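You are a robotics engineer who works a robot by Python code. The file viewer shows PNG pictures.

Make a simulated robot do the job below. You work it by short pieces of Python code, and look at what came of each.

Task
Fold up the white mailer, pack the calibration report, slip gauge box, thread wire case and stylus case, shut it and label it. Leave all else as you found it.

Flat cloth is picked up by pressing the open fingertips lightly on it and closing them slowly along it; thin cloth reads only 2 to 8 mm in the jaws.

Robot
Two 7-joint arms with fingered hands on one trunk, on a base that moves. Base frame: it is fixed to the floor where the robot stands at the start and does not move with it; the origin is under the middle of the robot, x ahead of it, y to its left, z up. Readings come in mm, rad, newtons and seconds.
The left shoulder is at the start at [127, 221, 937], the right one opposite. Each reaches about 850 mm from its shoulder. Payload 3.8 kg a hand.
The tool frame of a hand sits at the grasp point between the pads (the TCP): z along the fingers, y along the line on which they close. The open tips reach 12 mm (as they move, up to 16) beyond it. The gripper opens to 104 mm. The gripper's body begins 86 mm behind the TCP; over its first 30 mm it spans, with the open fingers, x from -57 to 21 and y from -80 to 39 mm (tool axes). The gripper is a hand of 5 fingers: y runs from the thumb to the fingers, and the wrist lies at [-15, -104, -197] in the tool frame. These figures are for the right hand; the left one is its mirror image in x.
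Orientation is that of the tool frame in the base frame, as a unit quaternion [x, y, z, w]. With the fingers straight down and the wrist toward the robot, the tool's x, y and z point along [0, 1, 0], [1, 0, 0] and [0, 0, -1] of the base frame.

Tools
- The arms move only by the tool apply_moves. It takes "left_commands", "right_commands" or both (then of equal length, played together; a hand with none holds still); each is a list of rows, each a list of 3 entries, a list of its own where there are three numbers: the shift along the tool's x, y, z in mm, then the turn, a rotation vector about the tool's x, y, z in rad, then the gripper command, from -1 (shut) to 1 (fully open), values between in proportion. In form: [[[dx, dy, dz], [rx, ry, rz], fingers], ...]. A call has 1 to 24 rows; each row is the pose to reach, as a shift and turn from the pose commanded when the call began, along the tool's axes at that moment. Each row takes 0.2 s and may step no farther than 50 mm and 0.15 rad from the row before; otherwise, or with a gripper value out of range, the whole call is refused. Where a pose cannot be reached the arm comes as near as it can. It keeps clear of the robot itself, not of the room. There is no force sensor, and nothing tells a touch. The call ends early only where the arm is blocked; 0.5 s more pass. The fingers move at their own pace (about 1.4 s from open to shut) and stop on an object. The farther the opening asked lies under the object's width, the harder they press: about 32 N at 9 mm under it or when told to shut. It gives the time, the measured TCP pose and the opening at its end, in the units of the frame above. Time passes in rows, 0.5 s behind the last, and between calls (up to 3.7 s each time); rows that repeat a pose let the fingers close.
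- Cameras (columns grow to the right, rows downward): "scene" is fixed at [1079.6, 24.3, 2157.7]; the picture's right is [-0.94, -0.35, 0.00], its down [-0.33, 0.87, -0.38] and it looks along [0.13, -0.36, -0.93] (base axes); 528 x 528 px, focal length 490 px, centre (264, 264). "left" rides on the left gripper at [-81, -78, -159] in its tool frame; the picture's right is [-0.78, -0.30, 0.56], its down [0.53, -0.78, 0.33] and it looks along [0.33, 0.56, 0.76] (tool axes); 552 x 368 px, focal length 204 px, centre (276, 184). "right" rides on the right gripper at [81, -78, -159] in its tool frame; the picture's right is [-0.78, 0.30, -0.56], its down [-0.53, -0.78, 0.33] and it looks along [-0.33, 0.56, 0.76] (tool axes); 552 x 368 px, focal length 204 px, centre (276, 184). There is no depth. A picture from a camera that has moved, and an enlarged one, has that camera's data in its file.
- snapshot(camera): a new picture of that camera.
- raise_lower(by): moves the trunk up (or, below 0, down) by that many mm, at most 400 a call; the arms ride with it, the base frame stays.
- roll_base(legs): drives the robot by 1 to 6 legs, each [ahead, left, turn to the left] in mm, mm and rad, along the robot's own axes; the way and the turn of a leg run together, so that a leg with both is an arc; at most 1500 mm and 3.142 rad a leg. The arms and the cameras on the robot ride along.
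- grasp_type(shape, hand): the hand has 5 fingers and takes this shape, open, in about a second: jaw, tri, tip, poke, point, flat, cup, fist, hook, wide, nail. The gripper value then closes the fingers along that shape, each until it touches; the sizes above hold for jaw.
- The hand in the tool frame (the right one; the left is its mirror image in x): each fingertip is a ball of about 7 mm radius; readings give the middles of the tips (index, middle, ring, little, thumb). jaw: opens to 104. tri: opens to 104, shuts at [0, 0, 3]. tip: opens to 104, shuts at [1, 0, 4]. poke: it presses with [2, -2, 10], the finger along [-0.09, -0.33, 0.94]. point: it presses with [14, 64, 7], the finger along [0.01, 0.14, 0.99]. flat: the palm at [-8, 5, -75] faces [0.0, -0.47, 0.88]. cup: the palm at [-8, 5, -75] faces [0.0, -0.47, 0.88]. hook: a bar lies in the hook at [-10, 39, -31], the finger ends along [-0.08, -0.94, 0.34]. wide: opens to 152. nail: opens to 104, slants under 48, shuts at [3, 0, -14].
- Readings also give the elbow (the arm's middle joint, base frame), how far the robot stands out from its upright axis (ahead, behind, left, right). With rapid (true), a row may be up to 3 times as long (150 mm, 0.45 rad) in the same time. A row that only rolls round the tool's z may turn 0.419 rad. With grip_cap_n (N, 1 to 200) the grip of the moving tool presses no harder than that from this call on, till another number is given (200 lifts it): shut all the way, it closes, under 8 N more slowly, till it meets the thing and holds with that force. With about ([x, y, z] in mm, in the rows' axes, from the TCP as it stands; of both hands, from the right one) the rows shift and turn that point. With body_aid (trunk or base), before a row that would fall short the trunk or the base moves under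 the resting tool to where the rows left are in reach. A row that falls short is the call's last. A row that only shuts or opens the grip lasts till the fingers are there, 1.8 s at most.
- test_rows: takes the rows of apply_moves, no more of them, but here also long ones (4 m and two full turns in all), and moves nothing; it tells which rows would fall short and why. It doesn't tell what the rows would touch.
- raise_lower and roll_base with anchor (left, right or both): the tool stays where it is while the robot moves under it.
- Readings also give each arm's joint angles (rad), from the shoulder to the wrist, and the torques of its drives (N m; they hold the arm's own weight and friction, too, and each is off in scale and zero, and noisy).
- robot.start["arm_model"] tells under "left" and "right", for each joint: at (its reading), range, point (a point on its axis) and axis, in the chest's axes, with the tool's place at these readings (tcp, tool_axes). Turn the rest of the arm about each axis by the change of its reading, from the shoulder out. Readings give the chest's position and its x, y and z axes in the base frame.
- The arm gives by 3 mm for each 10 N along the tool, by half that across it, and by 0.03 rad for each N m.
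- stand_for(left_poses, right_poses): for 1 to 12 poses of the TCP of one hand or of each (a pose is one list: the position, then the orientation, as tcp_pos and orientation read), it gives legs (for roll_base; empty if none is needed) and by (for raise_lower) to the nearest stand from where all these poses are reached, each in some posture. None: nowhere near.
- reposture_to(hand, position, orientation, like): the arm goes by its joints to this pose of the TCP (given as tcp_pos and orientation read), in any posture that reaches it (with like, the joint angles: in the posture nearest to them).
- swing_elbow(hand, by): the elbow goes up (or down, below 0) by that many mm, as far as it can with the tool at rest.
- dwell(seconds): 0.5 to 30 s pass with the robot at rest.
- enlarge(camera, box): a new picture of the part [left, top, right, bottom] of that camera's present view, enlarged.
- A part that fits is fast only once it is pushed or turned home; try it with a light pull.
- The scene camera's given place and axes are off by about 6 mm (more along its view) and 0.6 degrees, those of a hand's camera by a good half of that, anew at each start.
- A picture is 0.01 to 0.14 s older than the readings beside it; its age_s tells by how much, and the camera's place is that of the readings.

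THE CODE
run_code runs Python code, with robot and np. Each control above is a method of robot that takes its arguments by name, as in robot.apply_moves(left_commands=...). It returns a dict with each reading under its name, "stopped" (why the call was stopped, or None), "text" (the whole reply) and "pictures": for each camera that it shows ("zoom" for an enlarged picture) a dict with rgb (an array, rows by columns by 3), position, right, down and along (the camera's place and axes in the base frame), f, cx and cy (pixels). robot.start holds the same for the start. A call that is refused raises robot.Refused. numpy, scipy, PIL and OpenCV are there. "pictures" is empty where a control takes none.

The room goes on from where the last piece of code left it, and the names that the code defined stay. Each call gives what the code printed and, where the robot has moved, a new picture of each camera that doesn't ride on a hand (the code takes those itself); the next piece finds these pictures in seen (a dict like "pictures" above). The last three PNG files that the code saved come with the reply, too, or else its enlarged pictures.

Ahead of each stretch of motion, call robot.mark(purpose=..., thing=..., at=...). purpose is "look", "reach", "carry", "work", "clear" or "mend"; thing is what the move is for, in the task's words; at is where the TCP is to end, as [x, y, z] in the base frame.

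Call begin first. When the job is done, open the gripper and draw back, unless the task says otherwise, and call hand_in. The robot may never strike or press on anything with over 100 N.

Request:
begin()

```text
The code runs in /workdir/runs/start0.
t: 0.0
left_tcp_pos: [495.7, -43.8, 1072.3]
left_orientation: [0.707, 0.708, 0.0, 0.0]
left_grip_width: 103.7
left_shape: jaw
left_fingertips: [[-6.2, 57.3, 3.4], [11.5, 59.8, 3.9], [28.6, 59.4, 0.1], [42.9, 56.9, -19.3], [-0.3, -59.3, 2.6]]
left_joint angles: [2.505, 0.175, -1.093, 1.506, 1.388, -2.011, 1.258]
left_joint torques: [12.19, 2.03, 6.24, -3.81, -0.56, -0.07, 0.01]
left_elbow: [377.2, 244.9, 1089.1]
right_tcp_pos: [292.6, -416.0, 1023.7]
right_orientation: [0.707, 0.707, 0.0, 0.0]
right_grip_width: 103.5
right_shape: jaw
right_fingertips: [[6.2, 57.5, 2.7], [-11.4, 58.8, 4.2], [-28.9, 59.7, 0.2], [-43.3, 56.8, -19.6], [-0.1, -59.6, 2.2]]
right_joint angles: [-0.763, 1.255, 2.402, 2.11, 1.967, -2.011, 0.347]
right_joint torques: [0.05, 3.9, 3.88, -1.98, -0.23, 0.76, 0.01]
right_elbow: [53.6, -505.1, 932.2]
trunk travel left (down, up): [-50.0, 406.0]
robot x, y, heading: [-1.4, -1.5, -0.001]
stands out: [571.0, 316.0, 317.0, 573.0]
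chest position: [90.6, 1.0, 953.1]
chest axes: [[0.9097, 0.0001, -0.4153], [0.0, 1.0, 0.0001], [0.4153, -0.0001, 0.9097]]
at 0 s; pictures: scene
```

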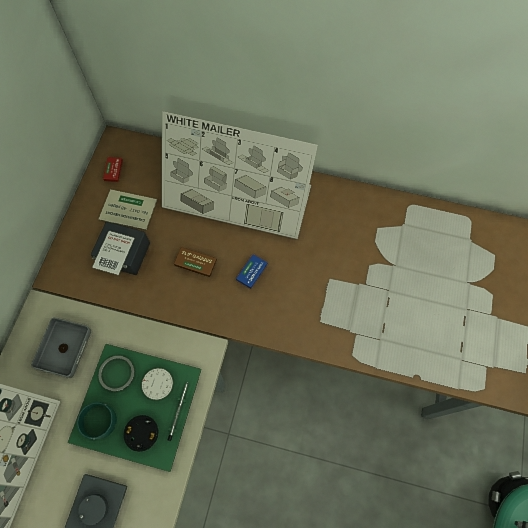

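```python
import numpy as np, json
from PIL import Image
print({k:v for k,v in robot.start.items() if k not in('pictures','text')})
p=robot.start['pictures']['scene']
print({k:v for k,v in p.items() if k!='rgb'})
r=robot.enlarge(camera='scene',box=[155,100,325,245])
print(r['text'])
z=r['pictures']['zoom']; print(z['rgb'].shape, {k:v for k,v in z.items() if k!='rgb'})
r=robot.enlarge(camera='scene',box=[310,190,528,408])
r=robot.enlarge(camera='scene',box=[80,140,280,300])
```

```text
{'stopped': None, 't': 0.0, 'left_tcp_pos': [495.7, -43.8, 1072.3], 'left_orientation': [0.707, 0.708, 0.0, 0.0], 'left_grip_width': 103.7, 'left_shape': 'jaw', 'left_fingertips': [[-6.2, 57.3, 3.4], [11.5, 59.8, 3.9], [28.6, 59.4, 0.1], [42.9, 56.9, -19.3], [-0.3, -59.3, 2.6]], 'left_joint angles': [2.505, 0.175, -1.093, 1.506, 1.388, -2.011, 1.258], 'left_joint torques': [12.19, 2.03, 6.24, -3.81, -0.56, -0.07, 0.01], 'left_elbow': [377.2, 244.9, 1089.1], 'right_tcp_pos': [292.6, -416.0, 1023.7], 'right_orientation': [0.707, 0.707, 0.0, 0.0], 'right_grip_width': 103.5, 'right_shape': 'jaw', 'right_fingertips': [[6.2, 57.5, 2.7], [-11.4, 58.8, 4.2], [-28.9, 59.7, 0.2], [-43.3, 56.8, -19.6], [-0.1, -59.6, 2.2]], 'right_joint angles': [-0.763, 1.255, 2.402, 2.11, 1.967, -2.011, 0.347], 'right_joint torques': [0.05, 3.9, 3.88, -1.98, -0.23, 0.76, 0.01], 'right_elbow': [53.6, -505.1, 932.2], 'trunk travel left (down, up)': [-50.0, 406.0], 'robot x, y, heading': [-1.4, -1.5, -0.001], 'stands out': [571.0, 316.0, 317.0, 573.0], 'chest position': [90.6, 1.0, 953.1], 'chest axes': [[0.9097, 0.0001, -0.4153], [0.0, 1.0, 0.0001], [0.4153, -0.0001, 0.9097]], 'arm_model': {'left': {'at': [2.50507, 0.17366, -1.09258, 1.50604, 1.38806, -2.0101, 1.25838], 'range': [[-1.15192, 2.96706], [-0.40143, 2.56563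], [-2.56563, 2.56563], [0.03491, 2.51327], [-2.86234, 2.86234], [-2.00713, 2.00713], [-3.00197, 3.00197]], 'point': [[39.6, 152.2, 0.1], [39.6, 221.2, 0.1], [90.9, 236.4, 69.5], [202.3, 245.8, 243.2], [194.8, 162.2, 312.8], [141.1, -29.9, 412.6], [189.5, -29.9, 386.4]], 'axis': [[0.0, -1.0, 0.0001], [-0.8044, 0.0001, 0.5941], [-0.5852, -0.1728, -0.7923], [0.7614, -0.4534, -0.4634], [0.2406, 0.8614, -0.4474], [-0.4536, -0.3077, -0.8364], [-0.879, -0.0005, 0.4769]], 'slides': [False, False, False, False, False, False, False], 'tcp': [318.0, -44.8, 276.5], 'tool_axes': [[-0.0006, 1.0, -0.0001], [0.9098, 0.0006, 0.415], [0.415, 0.0002, -0.9098]]}, 'right': {'at': [-0.76271, 1.25524, 2.40157, 2.10975, 1.96768, -2.0101, 0.34784], 'range': [[-1.15192, 2.96706], [-0.40143, 2.56563], [-2.56563, 2.56563], [0.03491, 2.51327], [-2.86234, 2.86234], [-2.00713, 2.00713], [-3.00197, 3.00197]], 'point': [[39.6, -152.0, 0.2], [39.6, -221.0, 0.2], [20.8, -304.3, -19.5], [-25.7, -504.8, -36.6], [-29.2, -499.7, 72.3], [-22.2, -431.0, 284.4], [26.2, -430.9, 258.1]], 'axis': [[0.0, -1.0, 0.0001], [-0.7232, 0.0001, 0.6906], [-0.2144, -0.9506, -0.2244], [-0.9725, 0.2293, -0.042], [0.0316, 0.3083, 0.9508], [0.1629, -0.9401, 0.2995], [0.8791, 0.0005, -0.4767]], 'slides': [False, False, False, False, False, False, False], 'tcp': [154.7, -415.8, 148.3], 'tool_axes': [[-0.0005, 1.0, 0.0002], [0.9097, 0.0003, 0.4152], [0.4152, 0.0004, -0.9097]]}}}
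{'position': array([1079.6,   24.3, 2157.7]), 'right': array([-0.936 , -0.3519,  0.    ]), 'down': array([-0.3256,  0.866 , -0.3795]), 'along': array([ 0.1335, -0.3552, -0.9252]), 'f': 489.8, 'cx': 264.0, 'cy': 264.0, 'age_s': 0.038}
3.11 times; it has an f, cx and cy of its own
(528, 528, 3) {'position': array([1079.6,   24.3, 2157.7]), 'right': array([-0.936 , -0.3519,  0.    ]), 'down': array([-0.3256,  0.866 , -0.3795]), 'along': array([ 0.1335, -0.3552, -0.9252]), 'f': 1521.2, 'cx': 338.5, 'cy': 548.2, 'age_s': 0.038}
at 0 s; pictures: 002_zoom.png, 003_zoom.png, 004_zoom.png
```

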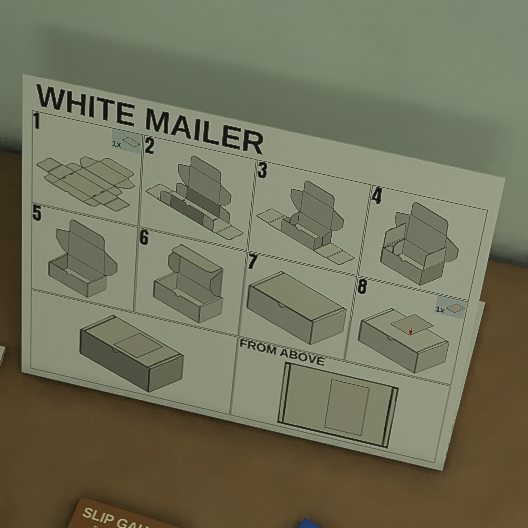

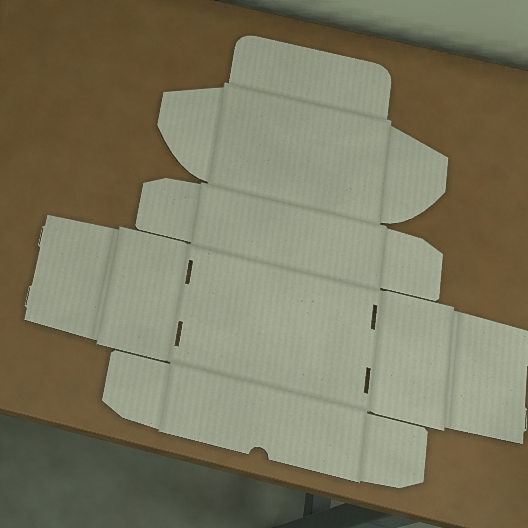

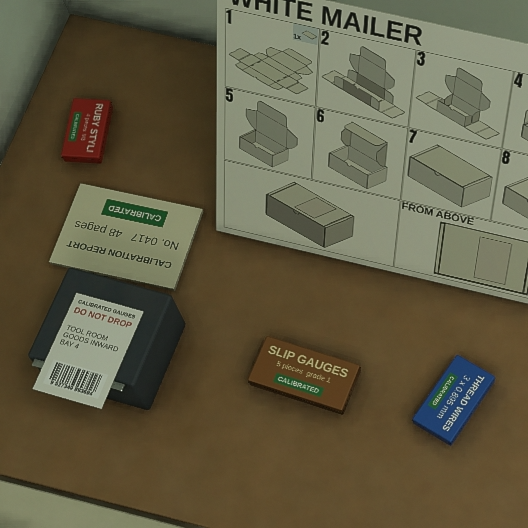

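```python
def save(p,name,scale=1):
    im=Image.fromarray(np.asarray(p['rgb']).astype(np.uint8))
    if scale!=1: im=im.resize((int(im.width*scale),int(im.height*scale)),Image.LANCZOS)
    im.save(name)
a=robot.enlarge(camera='scene',box=[160,115,245,200])['pictures']['zoom']
b=robot.enlarge(camera='scene',box=[230,130,315,215])['pictures']['zoom']
c=robot.enlarge(camera='scene',box=[160,160,310,245])['pictures']['zoom']
save(a,'a.png',2);save(b,'b.png',2);save(c,'c.png',2)
```

```text
at 0 s; pictures: a.png, b.png, c.png
```

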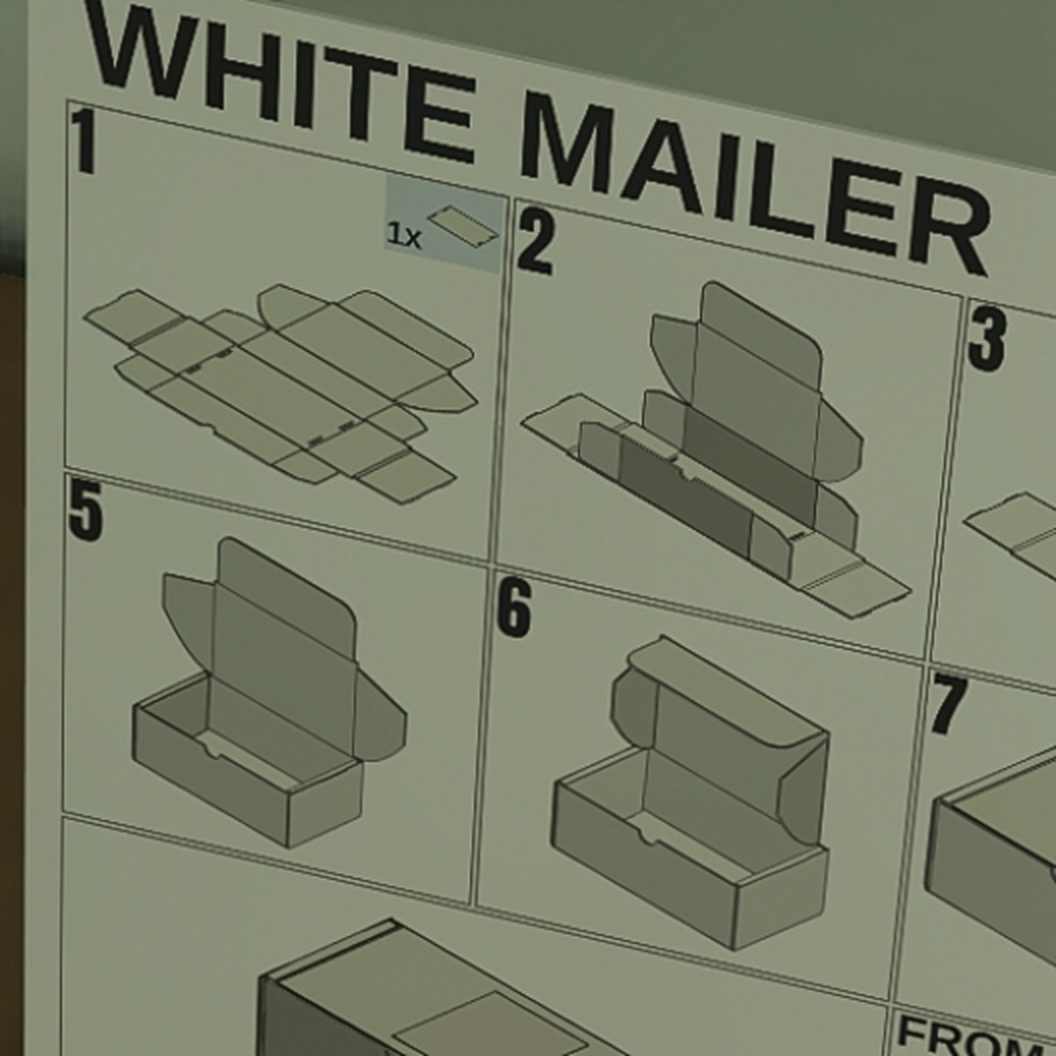

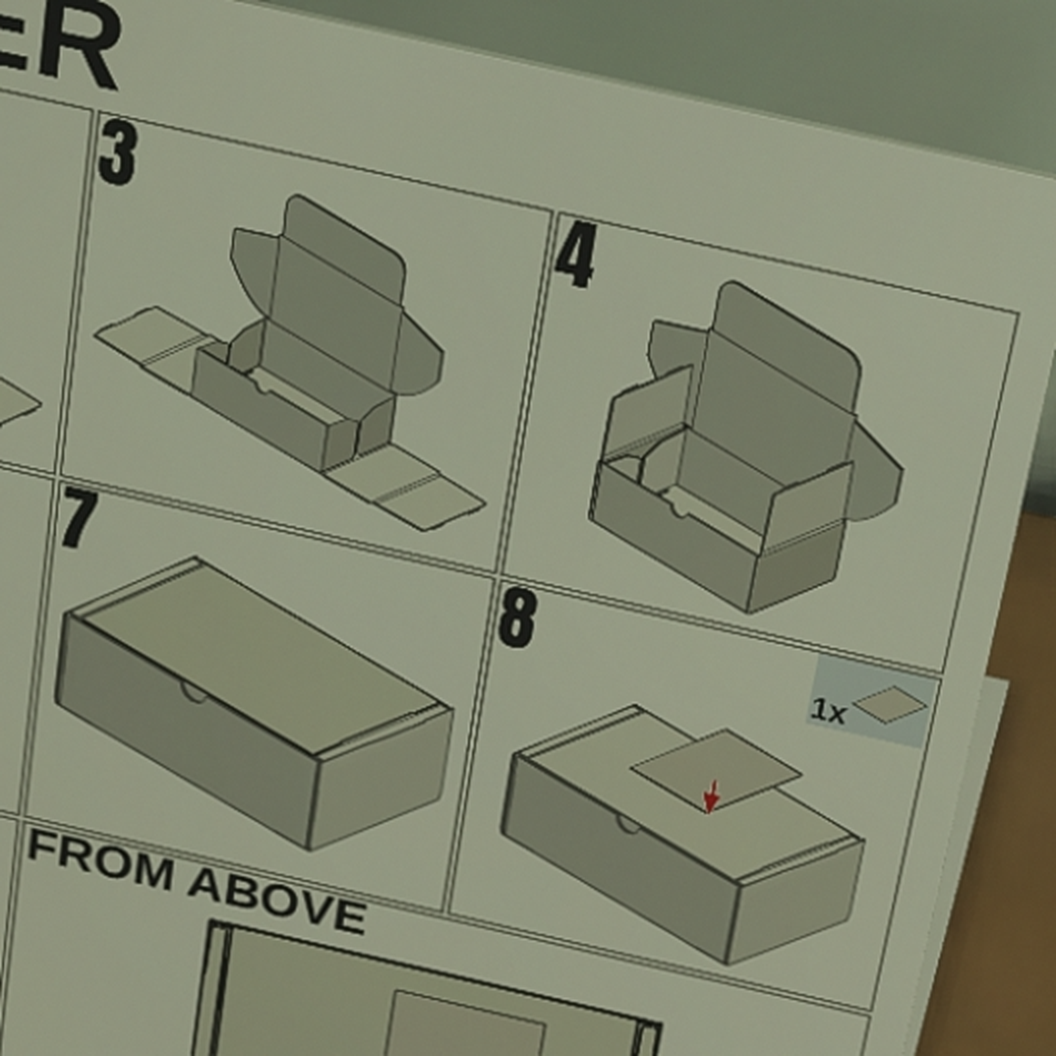

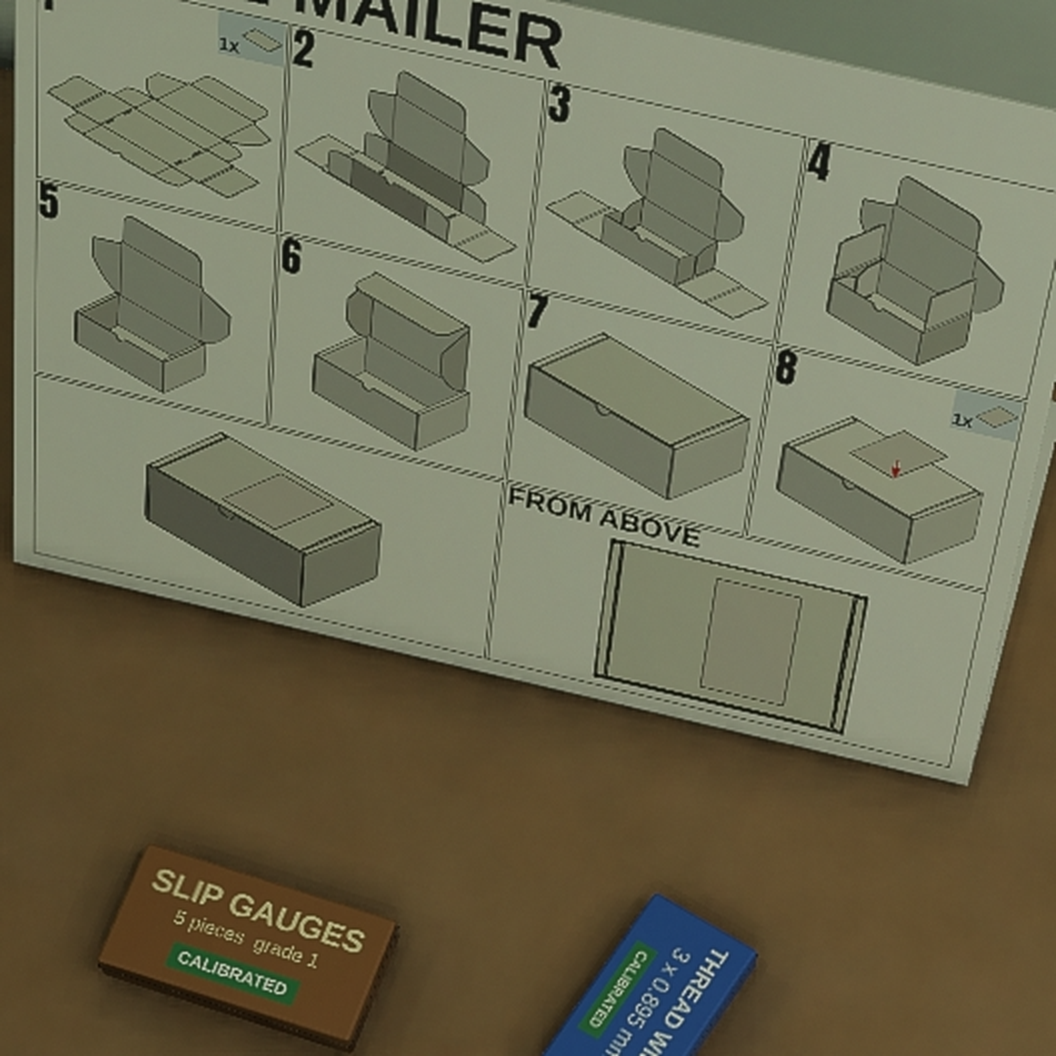

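```python
L0=robot.snapshot(camera='left')['pictures']['left']
R0=robot.snapshot(camera='right')['pictures']['right']
save(L0,'a.png',2);save(R0,'b.png',2)
for p in (L0,R0): print({k:v for k,v in p.items() if k!='rgb'})
S0=robot.start['pictures']['scene']; save(S0,'c.png',2)
```

```text
{'position': array([ 415.6, -125.9, 1230.9]), 'right': array([-0.2944, -0.7765, -0.5571]), 'down': array([-0.7763,  0.5343, -0.3345]), 'along': array([ 0.5574,  0.334 , -0.7601]), 'f': 204.2, 'cx': 276.0, 'cy': 184.0, 'age_s': 0.044}
{'position': array([ 213.7, -335. , 1181.4]), 'right': array([ 0.2958, -0.7764,  0.5566]), 'down': array([-0.7767, -0.5347, -0.3331]), 'along': array([ 0.5561, -0.3337, -0.7612]), 'f': 204.2, 'cx': 276.0, 'cy': 184.0, 'age_s': 0.028}
at 0 s; pictures: a.png, b.png, c.png
```

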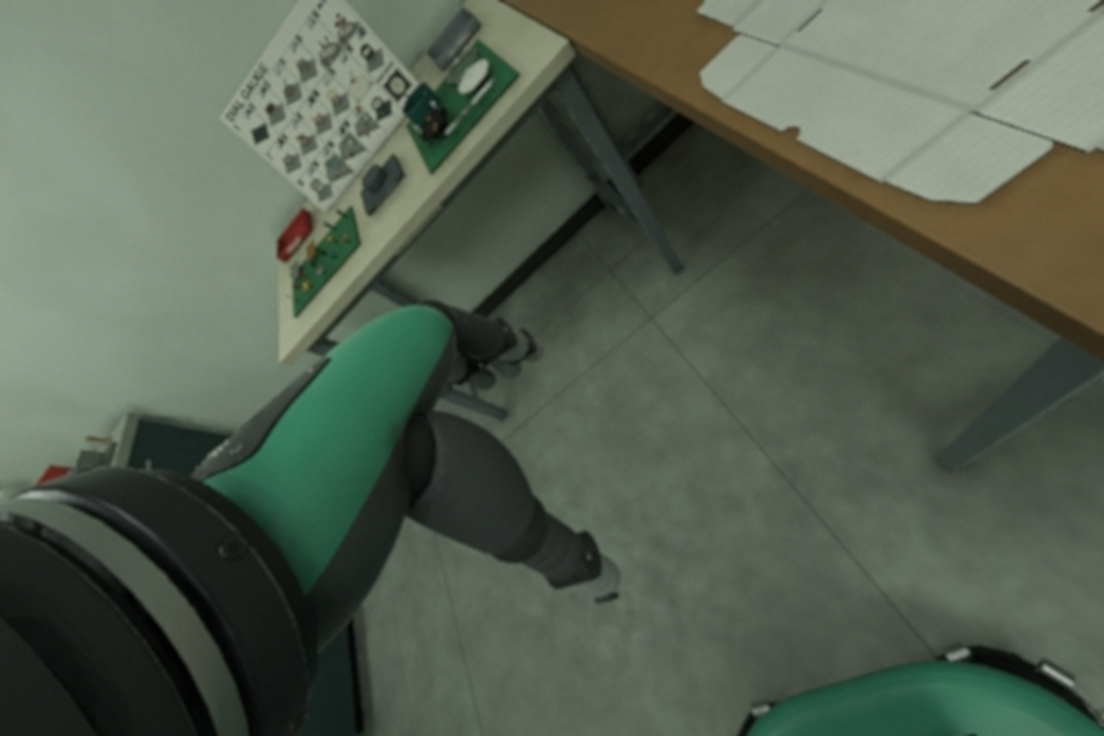

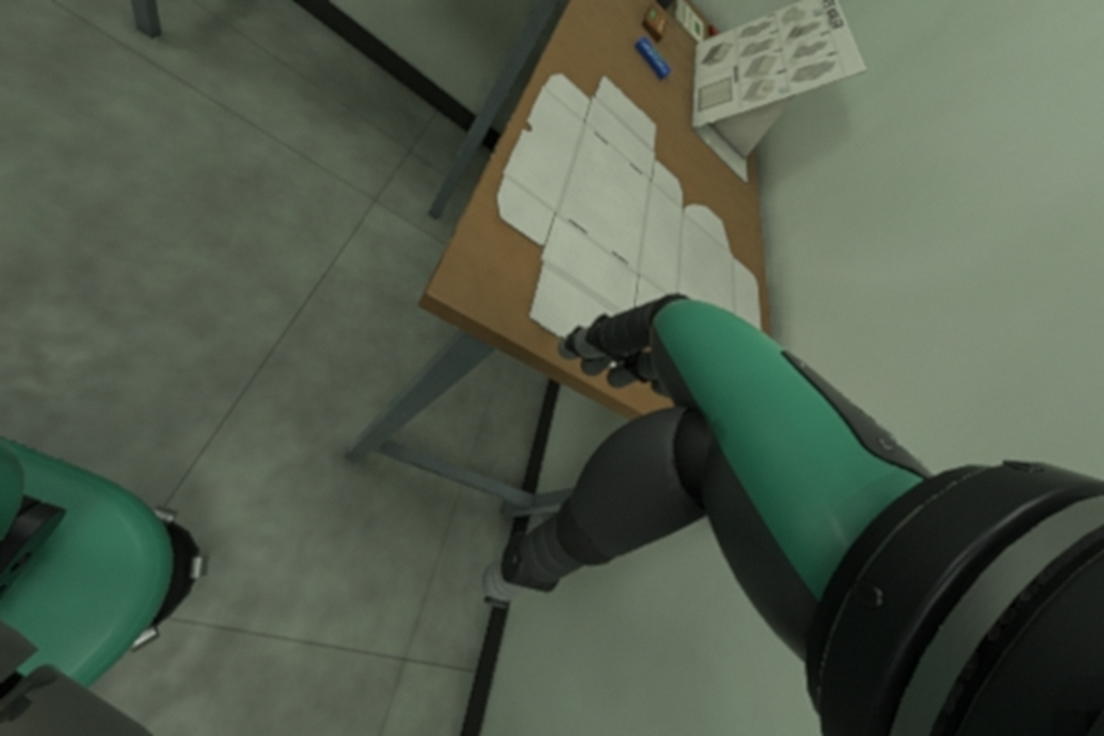

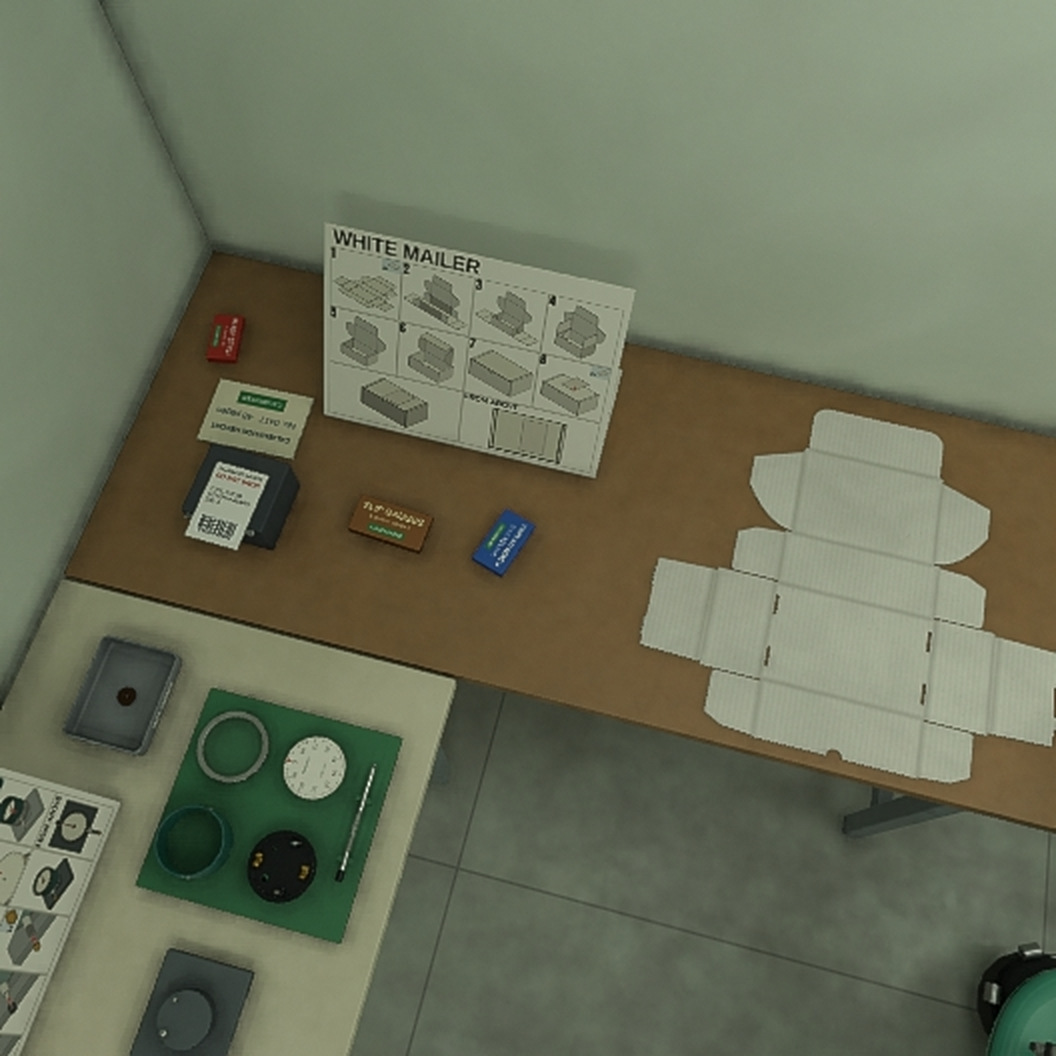

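```python
def ray(p,u,v):
    d=p['along']+p['right']*(u-p['cx'])/p['f']+p['down']*(v-p['cy'])/p['f']
    return np.array(p['position'],float),d/np.linalg.norm(d)
def onz(p,u,v,z):
    o,d=ray(p,u,v); return o+d*(z-o[2])/d[2]
def proj(p,X):
    X=np.asarray(X,float)-p['position']
    zz=X@p['along']
    return np.stack([p['cx']+p['f']*(X@p['right'])/zz,p['cy']+p['f']*(X@p['down'])/zz],-1)
def tri(obs):
    A=np.zeros((3,3));b=np.zeros(3)
    for p,u,v in obs:
        o,d=ray(p,u,v);M=np.eye(3)-np.outer(d,d);A+=M;b+=M@o
    X=np.linalg.solve(A,b)
    return X,[round(float(np.linalg.norm(np.cross(X-ray(p,u,v)[0],ray(p,u,v)[1]))),1) for p,u,v in obs]
def zoom(cam,box): return robot.enlarge(camera=cam,box=[int(x) for x in box])['pictures']['zoom']
np.set_printoptions(precision=1,suppress=True,linewidth=150)
Lz=zoom('left',[340,0,552,140]); Rz=zoom('right',[230,20,400,190]); Sz=zoom('scene',[310,190,528,408])
for p in (Lz,Rz,Sz): print(p['rgb'].shape,p['f'],p['cx'],p['cy'])
save(Lz,'a.png',2);save(Rz,'b.png',2);save(Sz,'c.png',2)
```

```text
(368, 552, 3) 531.8 -166.6 479.1
(368, 552, 3) 442.1 191.6 355.0
(528, 528, 3) 1186.2 -111.4 179.2
at 0 s; pictures: a.png, b.png, c.png
```

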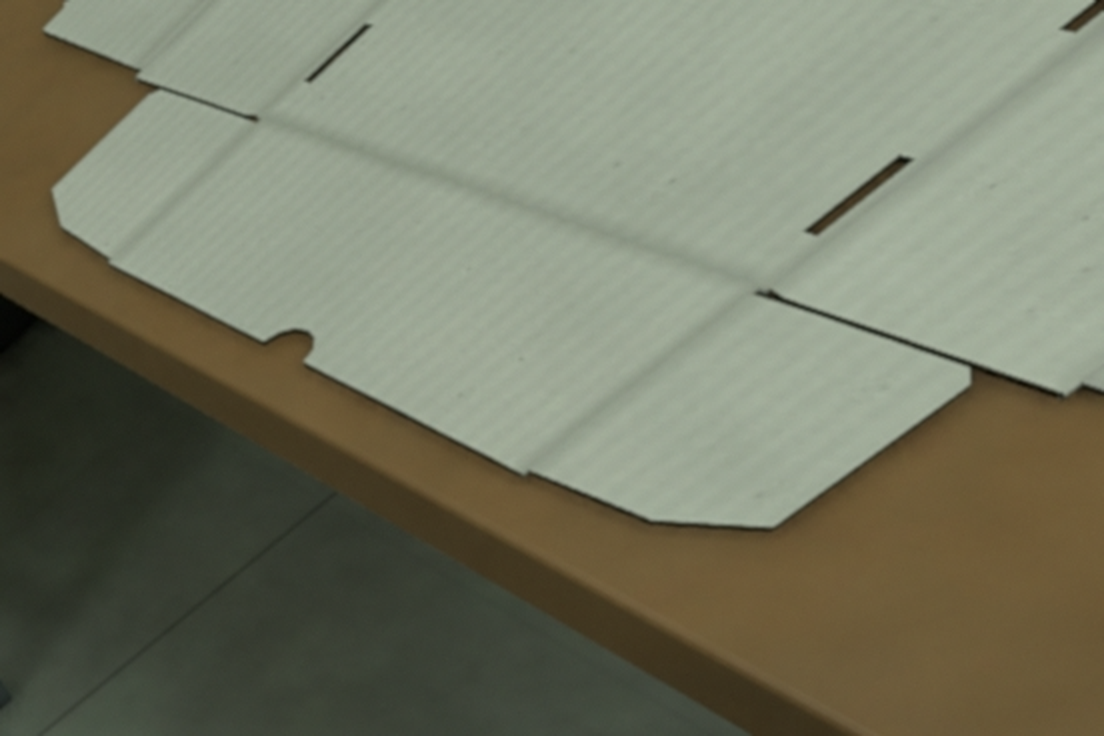

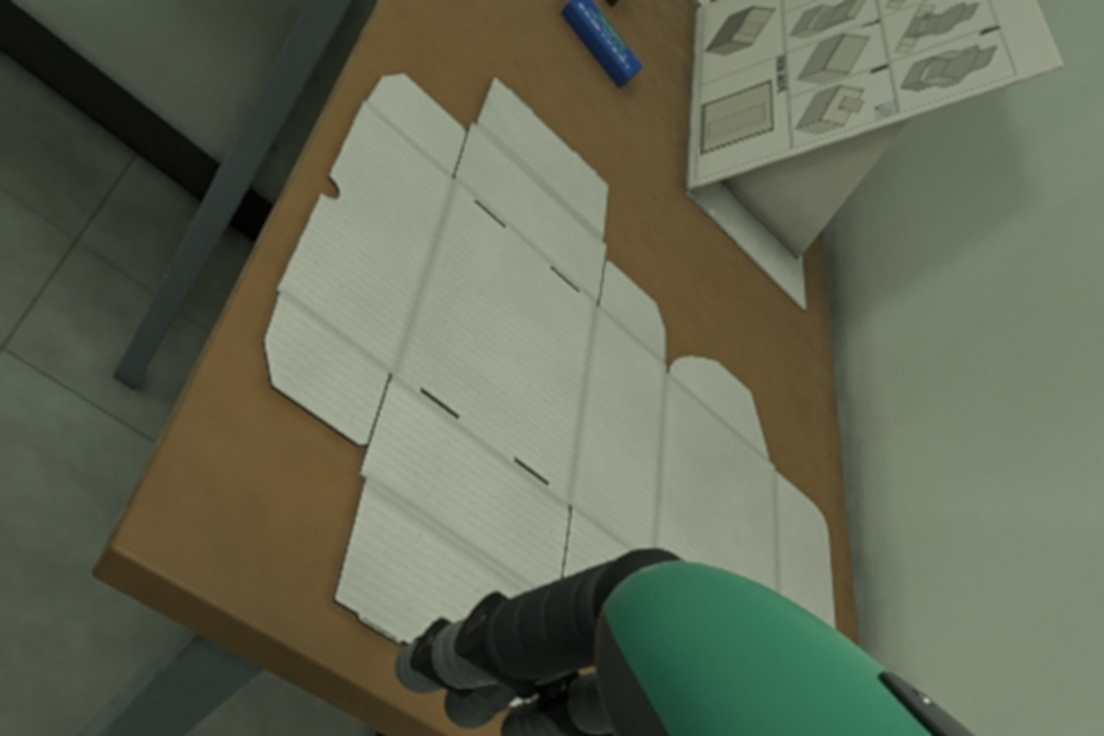

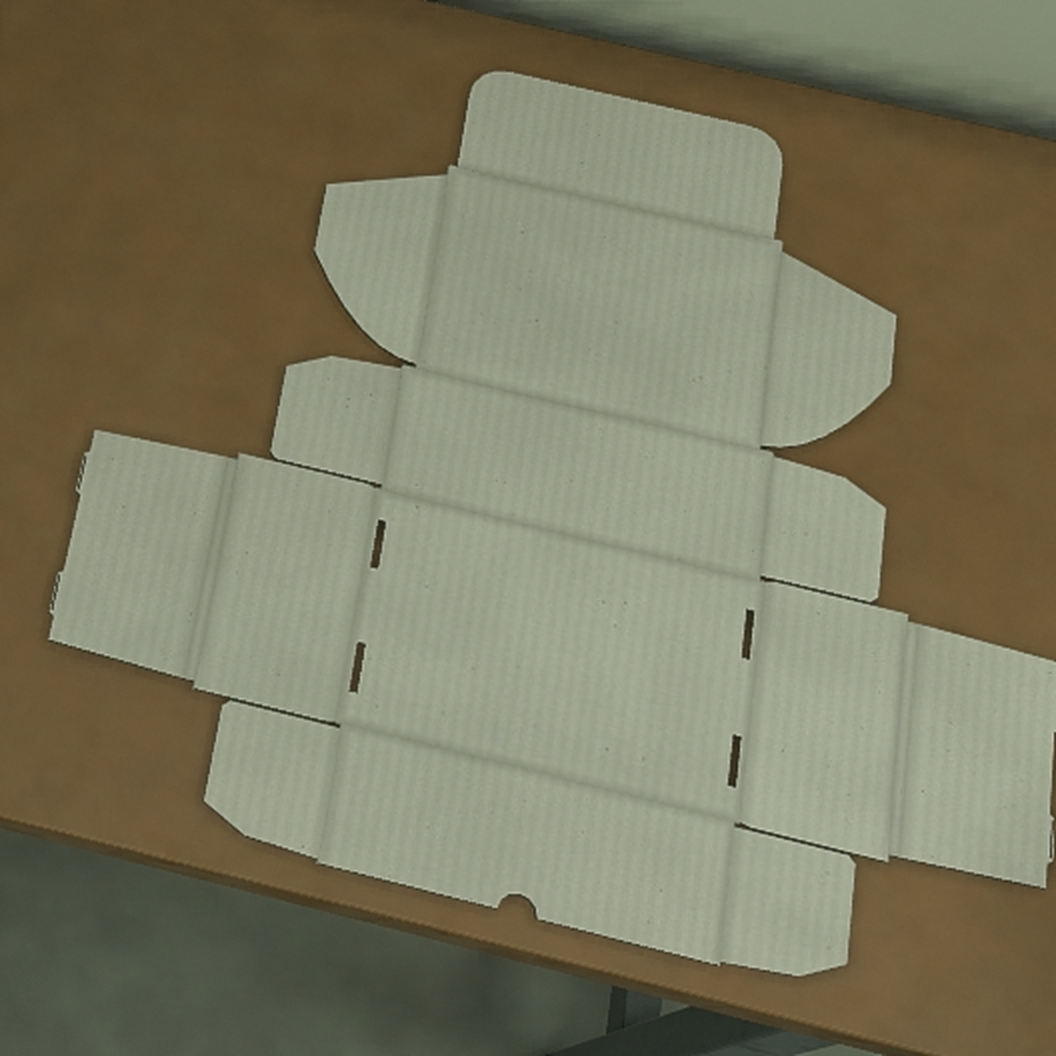

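```python
pts={
'slotLF':[(Sz,357,667),(Lz,339,53),(Rz,489,213)],
'slotRF':[(Sz,734,761),(Lz,859,195),(Rz,440,403)],
'slotRB':[(Sz,748,634),(Rz,531,471)],
'slotLB':[(Sz,378,544),(Rz,565,279)],
'cornerFL':[(Sz,340,725),(Lz,257,118),(Rz,455,177)],
'cornerFR':[(Sz,736,825),(Lz,760,292),(Rz,390,375)],
'frontR':[(Sz,720,964),(Lz,527,473),(Rz,277,291)],
'frontL':[(Sz,318,862),(Lz,110,263),(Rz,363,103)],
'sideLF':[(Sz,49,639),(Lz,44,32),(Rz,496,78)],
'sideRF':[(Sz,1046,887),(Rz,335,599)],
}
for k,o in pts.items():
    X,e=tri([(p,u/2,v/2) for p,u,v in o]); print(k,X,e)
    if len(o)==3: print('    hands',*tri([(p,u/2,v/2) for p,u,v in o[1:]]))
```

```text
slotLF [ 896.  -416.1  844.9] [2.6, 4.9, 2.5]
    hands [ 910.4 -419.6  836. ] [1.7, 1.7]
slotRF [ 682.6 -442.   841.6] [1.2, 2.7, 3.1]
    hands [ 687.5 -444.9  837.2] [2.3, 2.3]
slotRB [ 689.5 -518.8  843.3] [2.4, 2.4]
slotLB [ 902.2 -494.6  845.9] [1.4, 1.4]
cornerFL [ 896.4 -380.   845.9] [2.8, 5.8, 3.5]
    hands [ 914.  -383.5  835. ] [2.3, 2.3]
cornerFR [ 673.6 -406.8  840.1] [0.9, 2.5, 2.4]
    hands [ 677.6 -408.6  836.3] [1.9, 1.9]
frontR [ 665.5 -327.6  839.6] [1.5, 2.5, 1.2]
    hands [ 667.4 -327.3  837.6] [1.7, 1.7]
frontL [ 886.4 -301.1  843.3] [3.6, 5.5, 2.3]
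    hands [ 902.1 -301.5  833.2] [1.6, 1.6]
sideLF [1065.1 -368.2  846.9] [3.9, 7.9, 4.3]
    hands [1097.4 -372.5  831.2] [2.7, 2.7]
sideRF [ 504.9 -435.7  838.2] [1.9, 1.9]
at 0 s; pictures: none, as the robot has not moved
```

```python
import cv2
def ortho(p,origin,ex,ey,xr,yr,s=2,z=None,grid=50):
    # plane through origin spanned by ex (picture right), ey (picture up)
    xs=np.arange(xr[0],xr[1],1/s); ys=np.arange(yr[1],yr[0],-1/s)
    X,Y=np.meshgrid(xs,ys)
    P=np.asarray(origin,float)+X[...,None]*np.asarray(ex)+Y[...,None]*np.asarray(ey)
    uv=proj(p,P).astype(np.float32)
    im=cv2.remap(np.asarray(p['rgb']).astype(np.uint8),uv[...,0]-0.5,uv[...,1]-0.5,cv2.INTER_CUBIC)
    im=np.ascontiguousarray(im)
    if grid:
        ov=im.copy()
        for x in range(int(np.ceil(xr[0]/grid))*grid,int(xr[1]),grid):
            u=int((x-xr[0])*s); cv2.line(ov,(u,0),(u,im.shape[0]),(255,255,0),1); cv2.putText(im,str(x),(u+2,12),0,0.4,(255,255,0),1);cv2.putText(ov,str(x),(u+2,12),0,0.4,(255,255,0),1)
        for y in range(int(np.ceil(yr[0]/grid))*grid,int(yr[1]),grid):
            v=int((yr[1]-y)*s); cv2.line(ov,(0,v),(im.shape[1],v),(255,255,0),1); cv2.putText(im,str(y),(2,v-2),0,0.4,(255,255,0),1);cv2.putText(ov,str(y),(2,v-2),0,0.4,(255,255,0),1)
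        im=cv2.addWeighted(im,0.7,ov,0.3,0)
    return im
for k,(u,v) in dict(FL=(340,725),FR=(736,825),BL=(381,486),BR=(762,578),frontL=(318,862),frontR=(720,964),lidL=(450,167),lidR=(781,241),tuckL=(495,71),tuckR=(765,128)).items():
    print(k,onz(Sz,u/2,v/2,840))
for k,(u,v) in dict(tFL=(66,577),tF=(1056,828),tBL=(212,252),tB=(1056,437),t2a=(456,680),t2b=(352,1056),red=(226,338),rep=(256,418),lab=(228,503),slip=(391,521),blue=(504,541),cardL=(325,415),cardR=(597,476)).items():
    print(k,onz(S0,u/2,v/2,838))
print('table corner',onz(Rz,110/2,545/2,836))
Image.fromarray(ortho(S0,[0,0,838],[1,0,0],[0,1,0],(300,2000),(-1000,400),s=0.7,grid=100)).save('a.png')
```

```text
FL [ 893.6 -384.   840. ]
FR [ 672.6 -406.8  840. ]
BL [ 909.3 -530.6  840. ]
BR [ 688.3 -553.5  840. ]
frontL [ 884.4 -305.3  840. ]
frontR [ 665.  -328.9  840. ]
lidL [ 923.9 -748.8  840. ]
lidR [ 721.4 -770.8  840. ]
tuckL [ 914.4 -824.8  840. ]
tuckR [ 746.4 -844.7  840. ]
tFL [1860.4 -179.7  838. ]
tF [ 483.1 -330.1  838. ]
tBL [1929.8 -759.   838. ]
tB [ 574.3 -903.   838. ]
t2a [1283.1 -237.2  838. ]
t2b [1227.   228.5  838. ]
red [1831.5 -618.3  838. ]
rep [1722.5 -506.1  838. ]
lab [1697.2 -364.2  838. ]
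slip [1461.2 -422.3  838. ]
blue [1295.4 -451.1  838. ]
cardL [1626.1 -547.9  838. ]
cardR [1203.3 -596.8  838. ]
table corner [ 455.5 -332.6  836. ]
at 0 s; pictures: a.png
```

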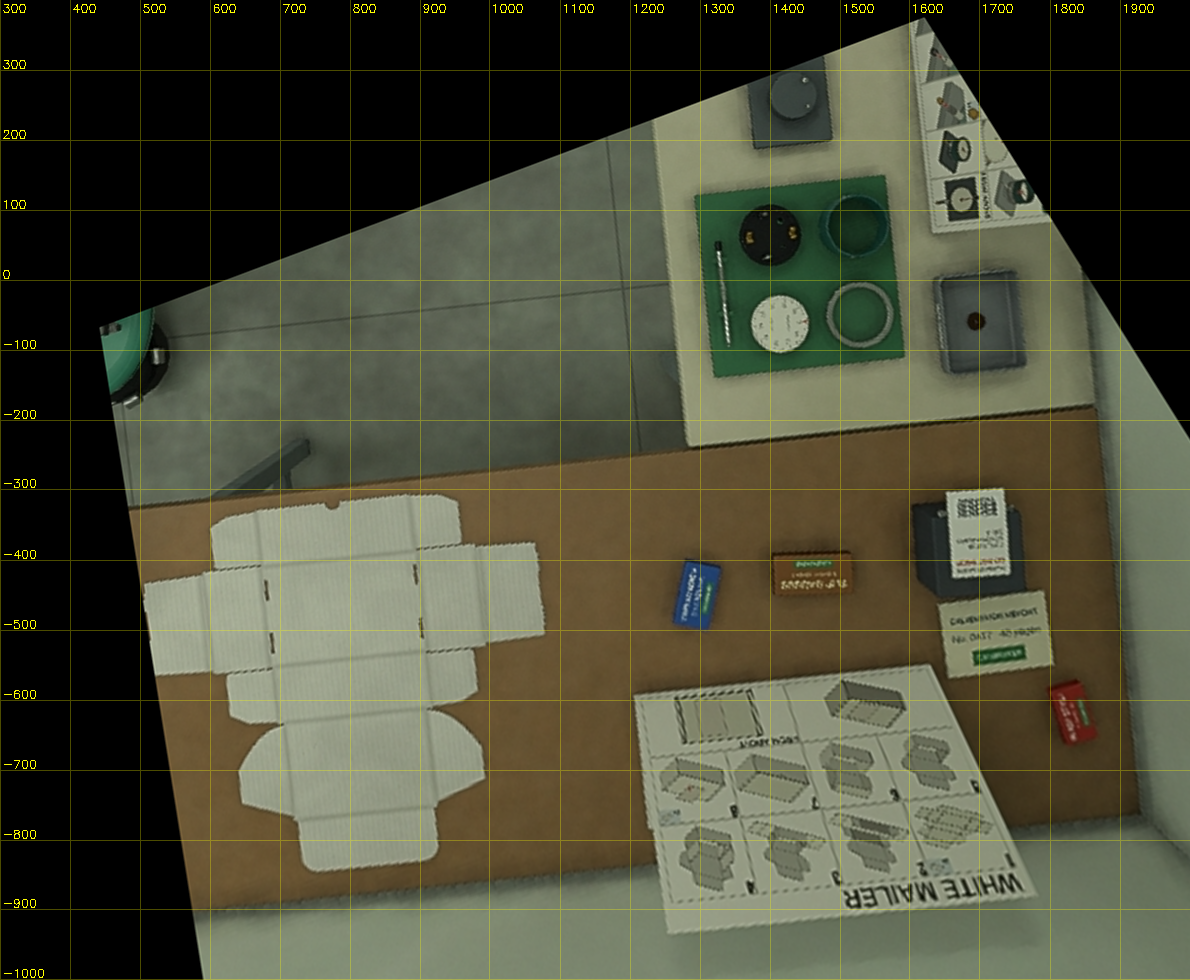

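```python
from scipy.spatial.transform import Rotation as Rot
print('foot scene',onz(S0,846/2,830/2,0))
print('foot R0 a',onz(R0,352/2,457/2,0),'foot R0 b',onz(R0,434/2,215/2,0),'foot R0 c',onz(R0,150/2,32/2,0),'rear',onz(R0,508/2,510/2,0))
print('foot L0 a',onz(L0,945/2,465/2,0),'foot L0 b',onz(L0,678/2,270/2,0),'foot L0 c',onz(L0,503/2,416/2,0))
print('table2 far corner',onz(L0,282/2,362/2,836),'cabinet',onz(L0,365/2,735/2,0),onz(L0,355/2,620/2,0))
print('base R0',onz(R0,203/2,567/2,80),'base L0',onz(L0,957/2,650/2,80),onz(L0,1058/2,668/2,80),onz(L0,760/2,708/2,80))
a=zoom('left',[460,150,552,250]); b=zoom('left',[440,50,532,111]); c=zoom('left',[240,20,380,220])
save(a,'a.png',2);save(b,'b.png',2);save(c,'c.png',2)
```

```text
foot scene [ 519.1 -394.9    0. ]
foot R0 a [ 472.1 -409.8    0. ] foot R0 b [1342.3 -200.2    0. ] foot R0 c [1245.5  658.5    0. ] rear [ 534.2 -884.7    0. ]
foot L0 a [ 495.9 -382.1    0. ] foot L0 b [1359.1 -174.7    0. ] foot L0 c [1258.2  697.4    0. ]
table2 far corner [1194.9  731.   836. ] cabinet [ 407.3 1661.3    0. ] [ 804.4 1705.6    0. ]
base R0 [ 154.6 -280.5   80. ] base L0 [ 213.8 -175.9   80. ] [ 159.4 -285.8   80. ] [207.7 207.7  80. ]
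at 0 s; pictures: a.png, b.png, c.png
```

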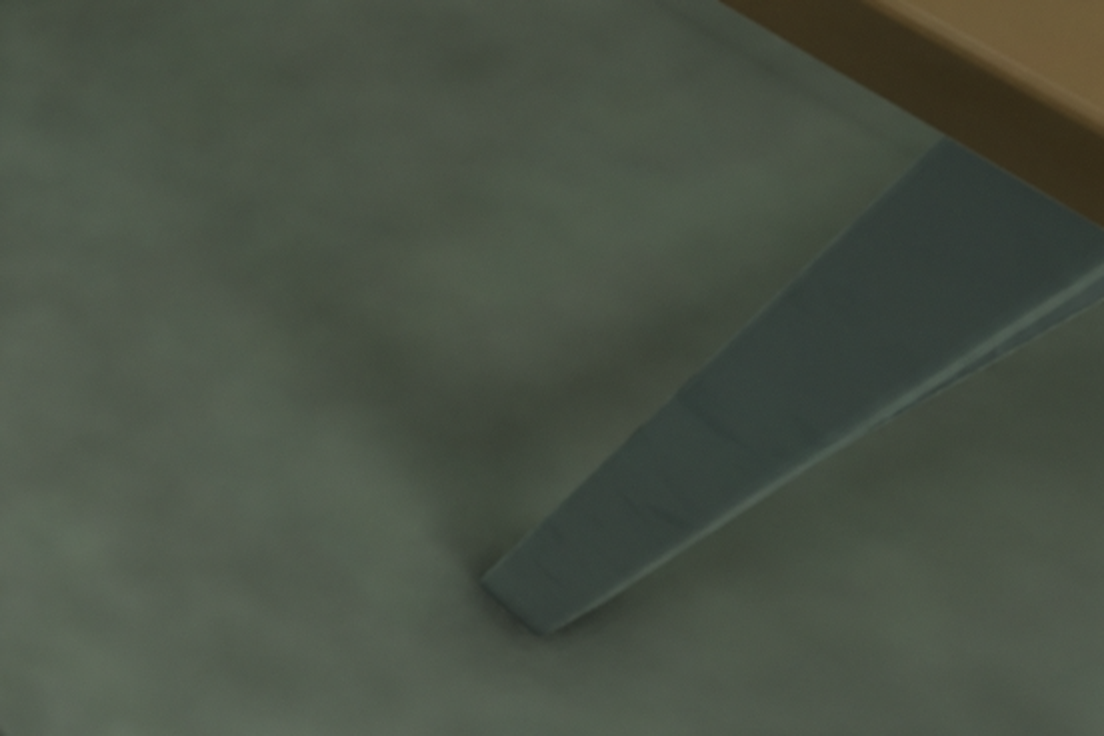

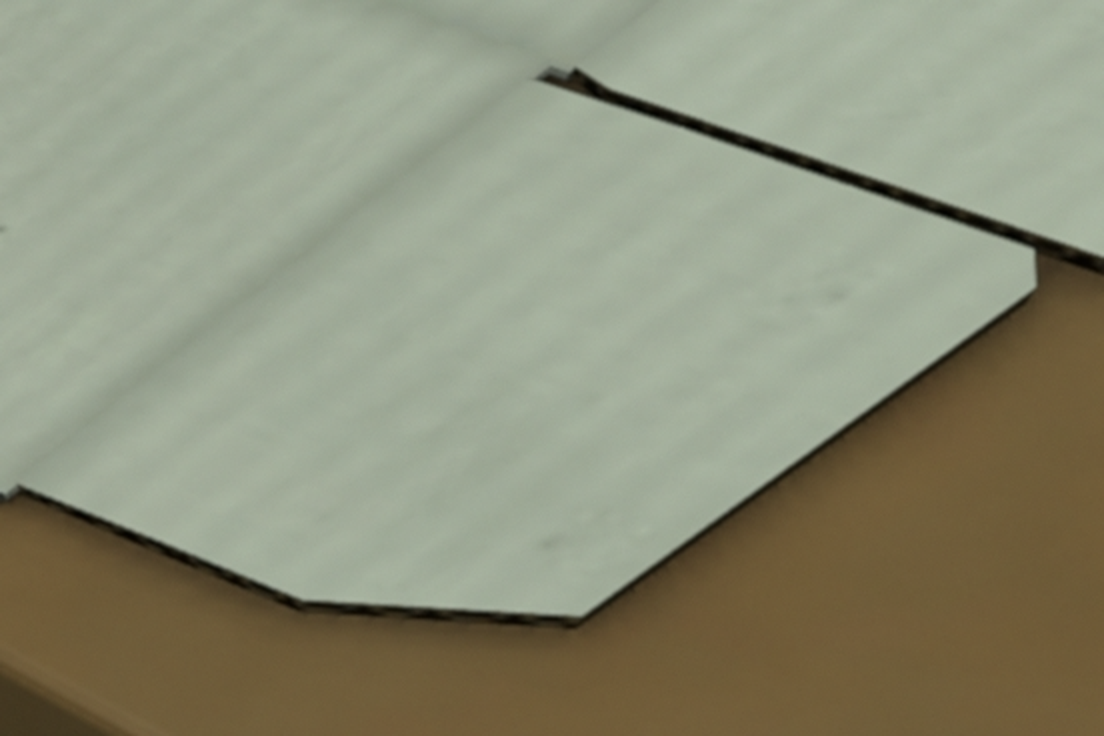

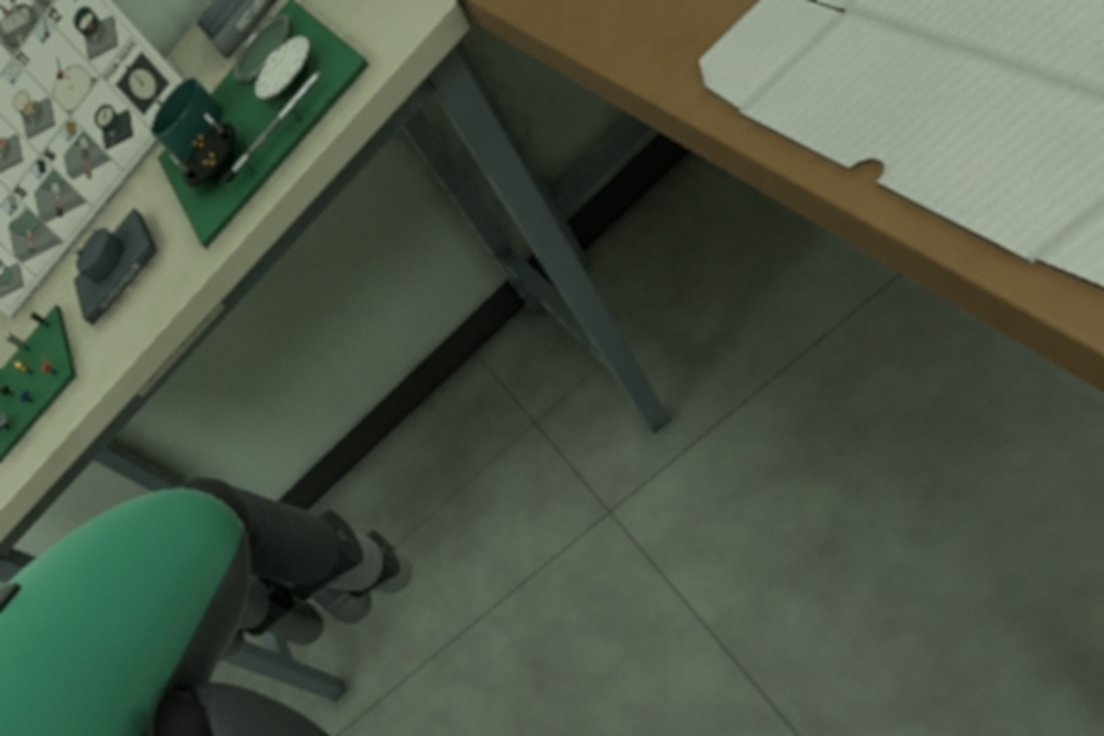

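```python
AM=robot.start['arm_model']
def T_(R,p):
    T=np.eye(4);T[:3,:3]=R;T[:3,3]=p;return T
def inv(T): return T_(T[:3,:3].T,-T[:3,:3].T@T[:3,3])
def rv(v): return Rot.from_rotvec(np.asarray(v,float)).as_matrix()
def Rx(a): return rv([np.radians(a),0,0])
def Ry(a): return rv([0,np.radians(a),0])
def Rz_(a): return rv([0,0,np.radians(a)])
def ap(T,P): return np.asarray(P,float)@T[:3,:3].T+T[:3,3]
def orth(M):
    U,_,V=np.linalg.svd(M);return U@V
def fk(h,q,full=False):
    m=AM[h];T=np.eye(4);P=[];A=[]
    for i in range(7):
        a=np.array(m['axis'][i]);a=a/np.linalg.norm(a);p=np.array(m['point'][i])
        P.append(ap(T,p));A.append(T[:3,:3]@a)
        R=rv(a*(q[i]-m['at'][i]));T=T@T_(R,p-R@p)
    T=T@T_(orth(np.array(m['tool_axes']).T),m['tcp'])
    return (T,np.array(P),np.array(A)) if full else T
def chest(r): return T_(orth(np.array(r['chest axes']).T),r['chest position'])
def meas(r,h): return T_(Rot.from_quat(r[h+'_orientation']).as_matrix(),r[h+'_tcp_pos'])
def ik(h,Tc,q0,it=80):
    q=np.array(q0,float);rg=np.array(AM[h]['range'])
    for _ in range(it):
        T,P,A=fk(h,q,True)
        e=np.r_[(Tc[:3,3]-T[:3,3])/300,Rot.from_matrix(Tc[:3,:3]@T[:3,:3].T).as_rotvec()]
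        if np.linalg.norm(e)<1e-3:break
        J=np.vstack([np.cross(A,T[:3,3]-P).T/300,A.T])
        w=np.clip(np.minimum(q-rg[:,0],rg[:,1]-q)/0.4,0.02,1)
        dq=w*(J.T@np.linalg.solve((J*w)@J.T+1e-3*np.eye(6),e))
        q=np.clip(q+dq*min(1,0.3/np.abs(dq).max()),rg[:,0],rg[:,1])
    return q,np.linalg.norm(e)
r=robot.start
for h in('left','right'): print(chest(r)@fk(h,r[h+'_joint angles'])-meas(r,h))
# blank frame from scene
c4=np.array([onz(Sz,u/2,v/2,840) for u,v in[(340,725),(736,825),(381,486),(762,578)]])
ctr=c4.mean(0);ey=(c4[0]-c4[1]+c4[2]-c4[3]);ey/=np.linalg.norm(ey);ex=np.cross(ey,[0,0,1.]);print(ctr,np.degrees(np.arctan2(ex[1],ex[0])))
Sa=zoom('scene',[310,270,440,400]);Sb=zoom('scene',[365,195,500,330])
Image.fromarray(ortho(Sa,ctr,-ey,ex,(-300,20),(-180,170),s=3,grid=20)).save('a.png')
Image.fromarray(ortho(Sb,ctr,-ey,ex,(-200,200),(50,420),s=2.6,grid=20)).save('b.png')
```

```text
[[-0.  -0.  -0.  -0.6]
 [-0.   0.   0.   0.7]
 [ 0.  -0.   0.   0.3]
 [ 0.   0.   0.   0. ]]
[[-0.  -0.  -0.   0.1]
 [-0.   0.  -0.   1. ]
 [-0.  -0.   0.  -0.1]
 [ 0.   0.   0.   0. ]]
[ 790.9 -468.7  840. ] -84.09249278488984
at 0 s; pictures: a.png, b.png
```

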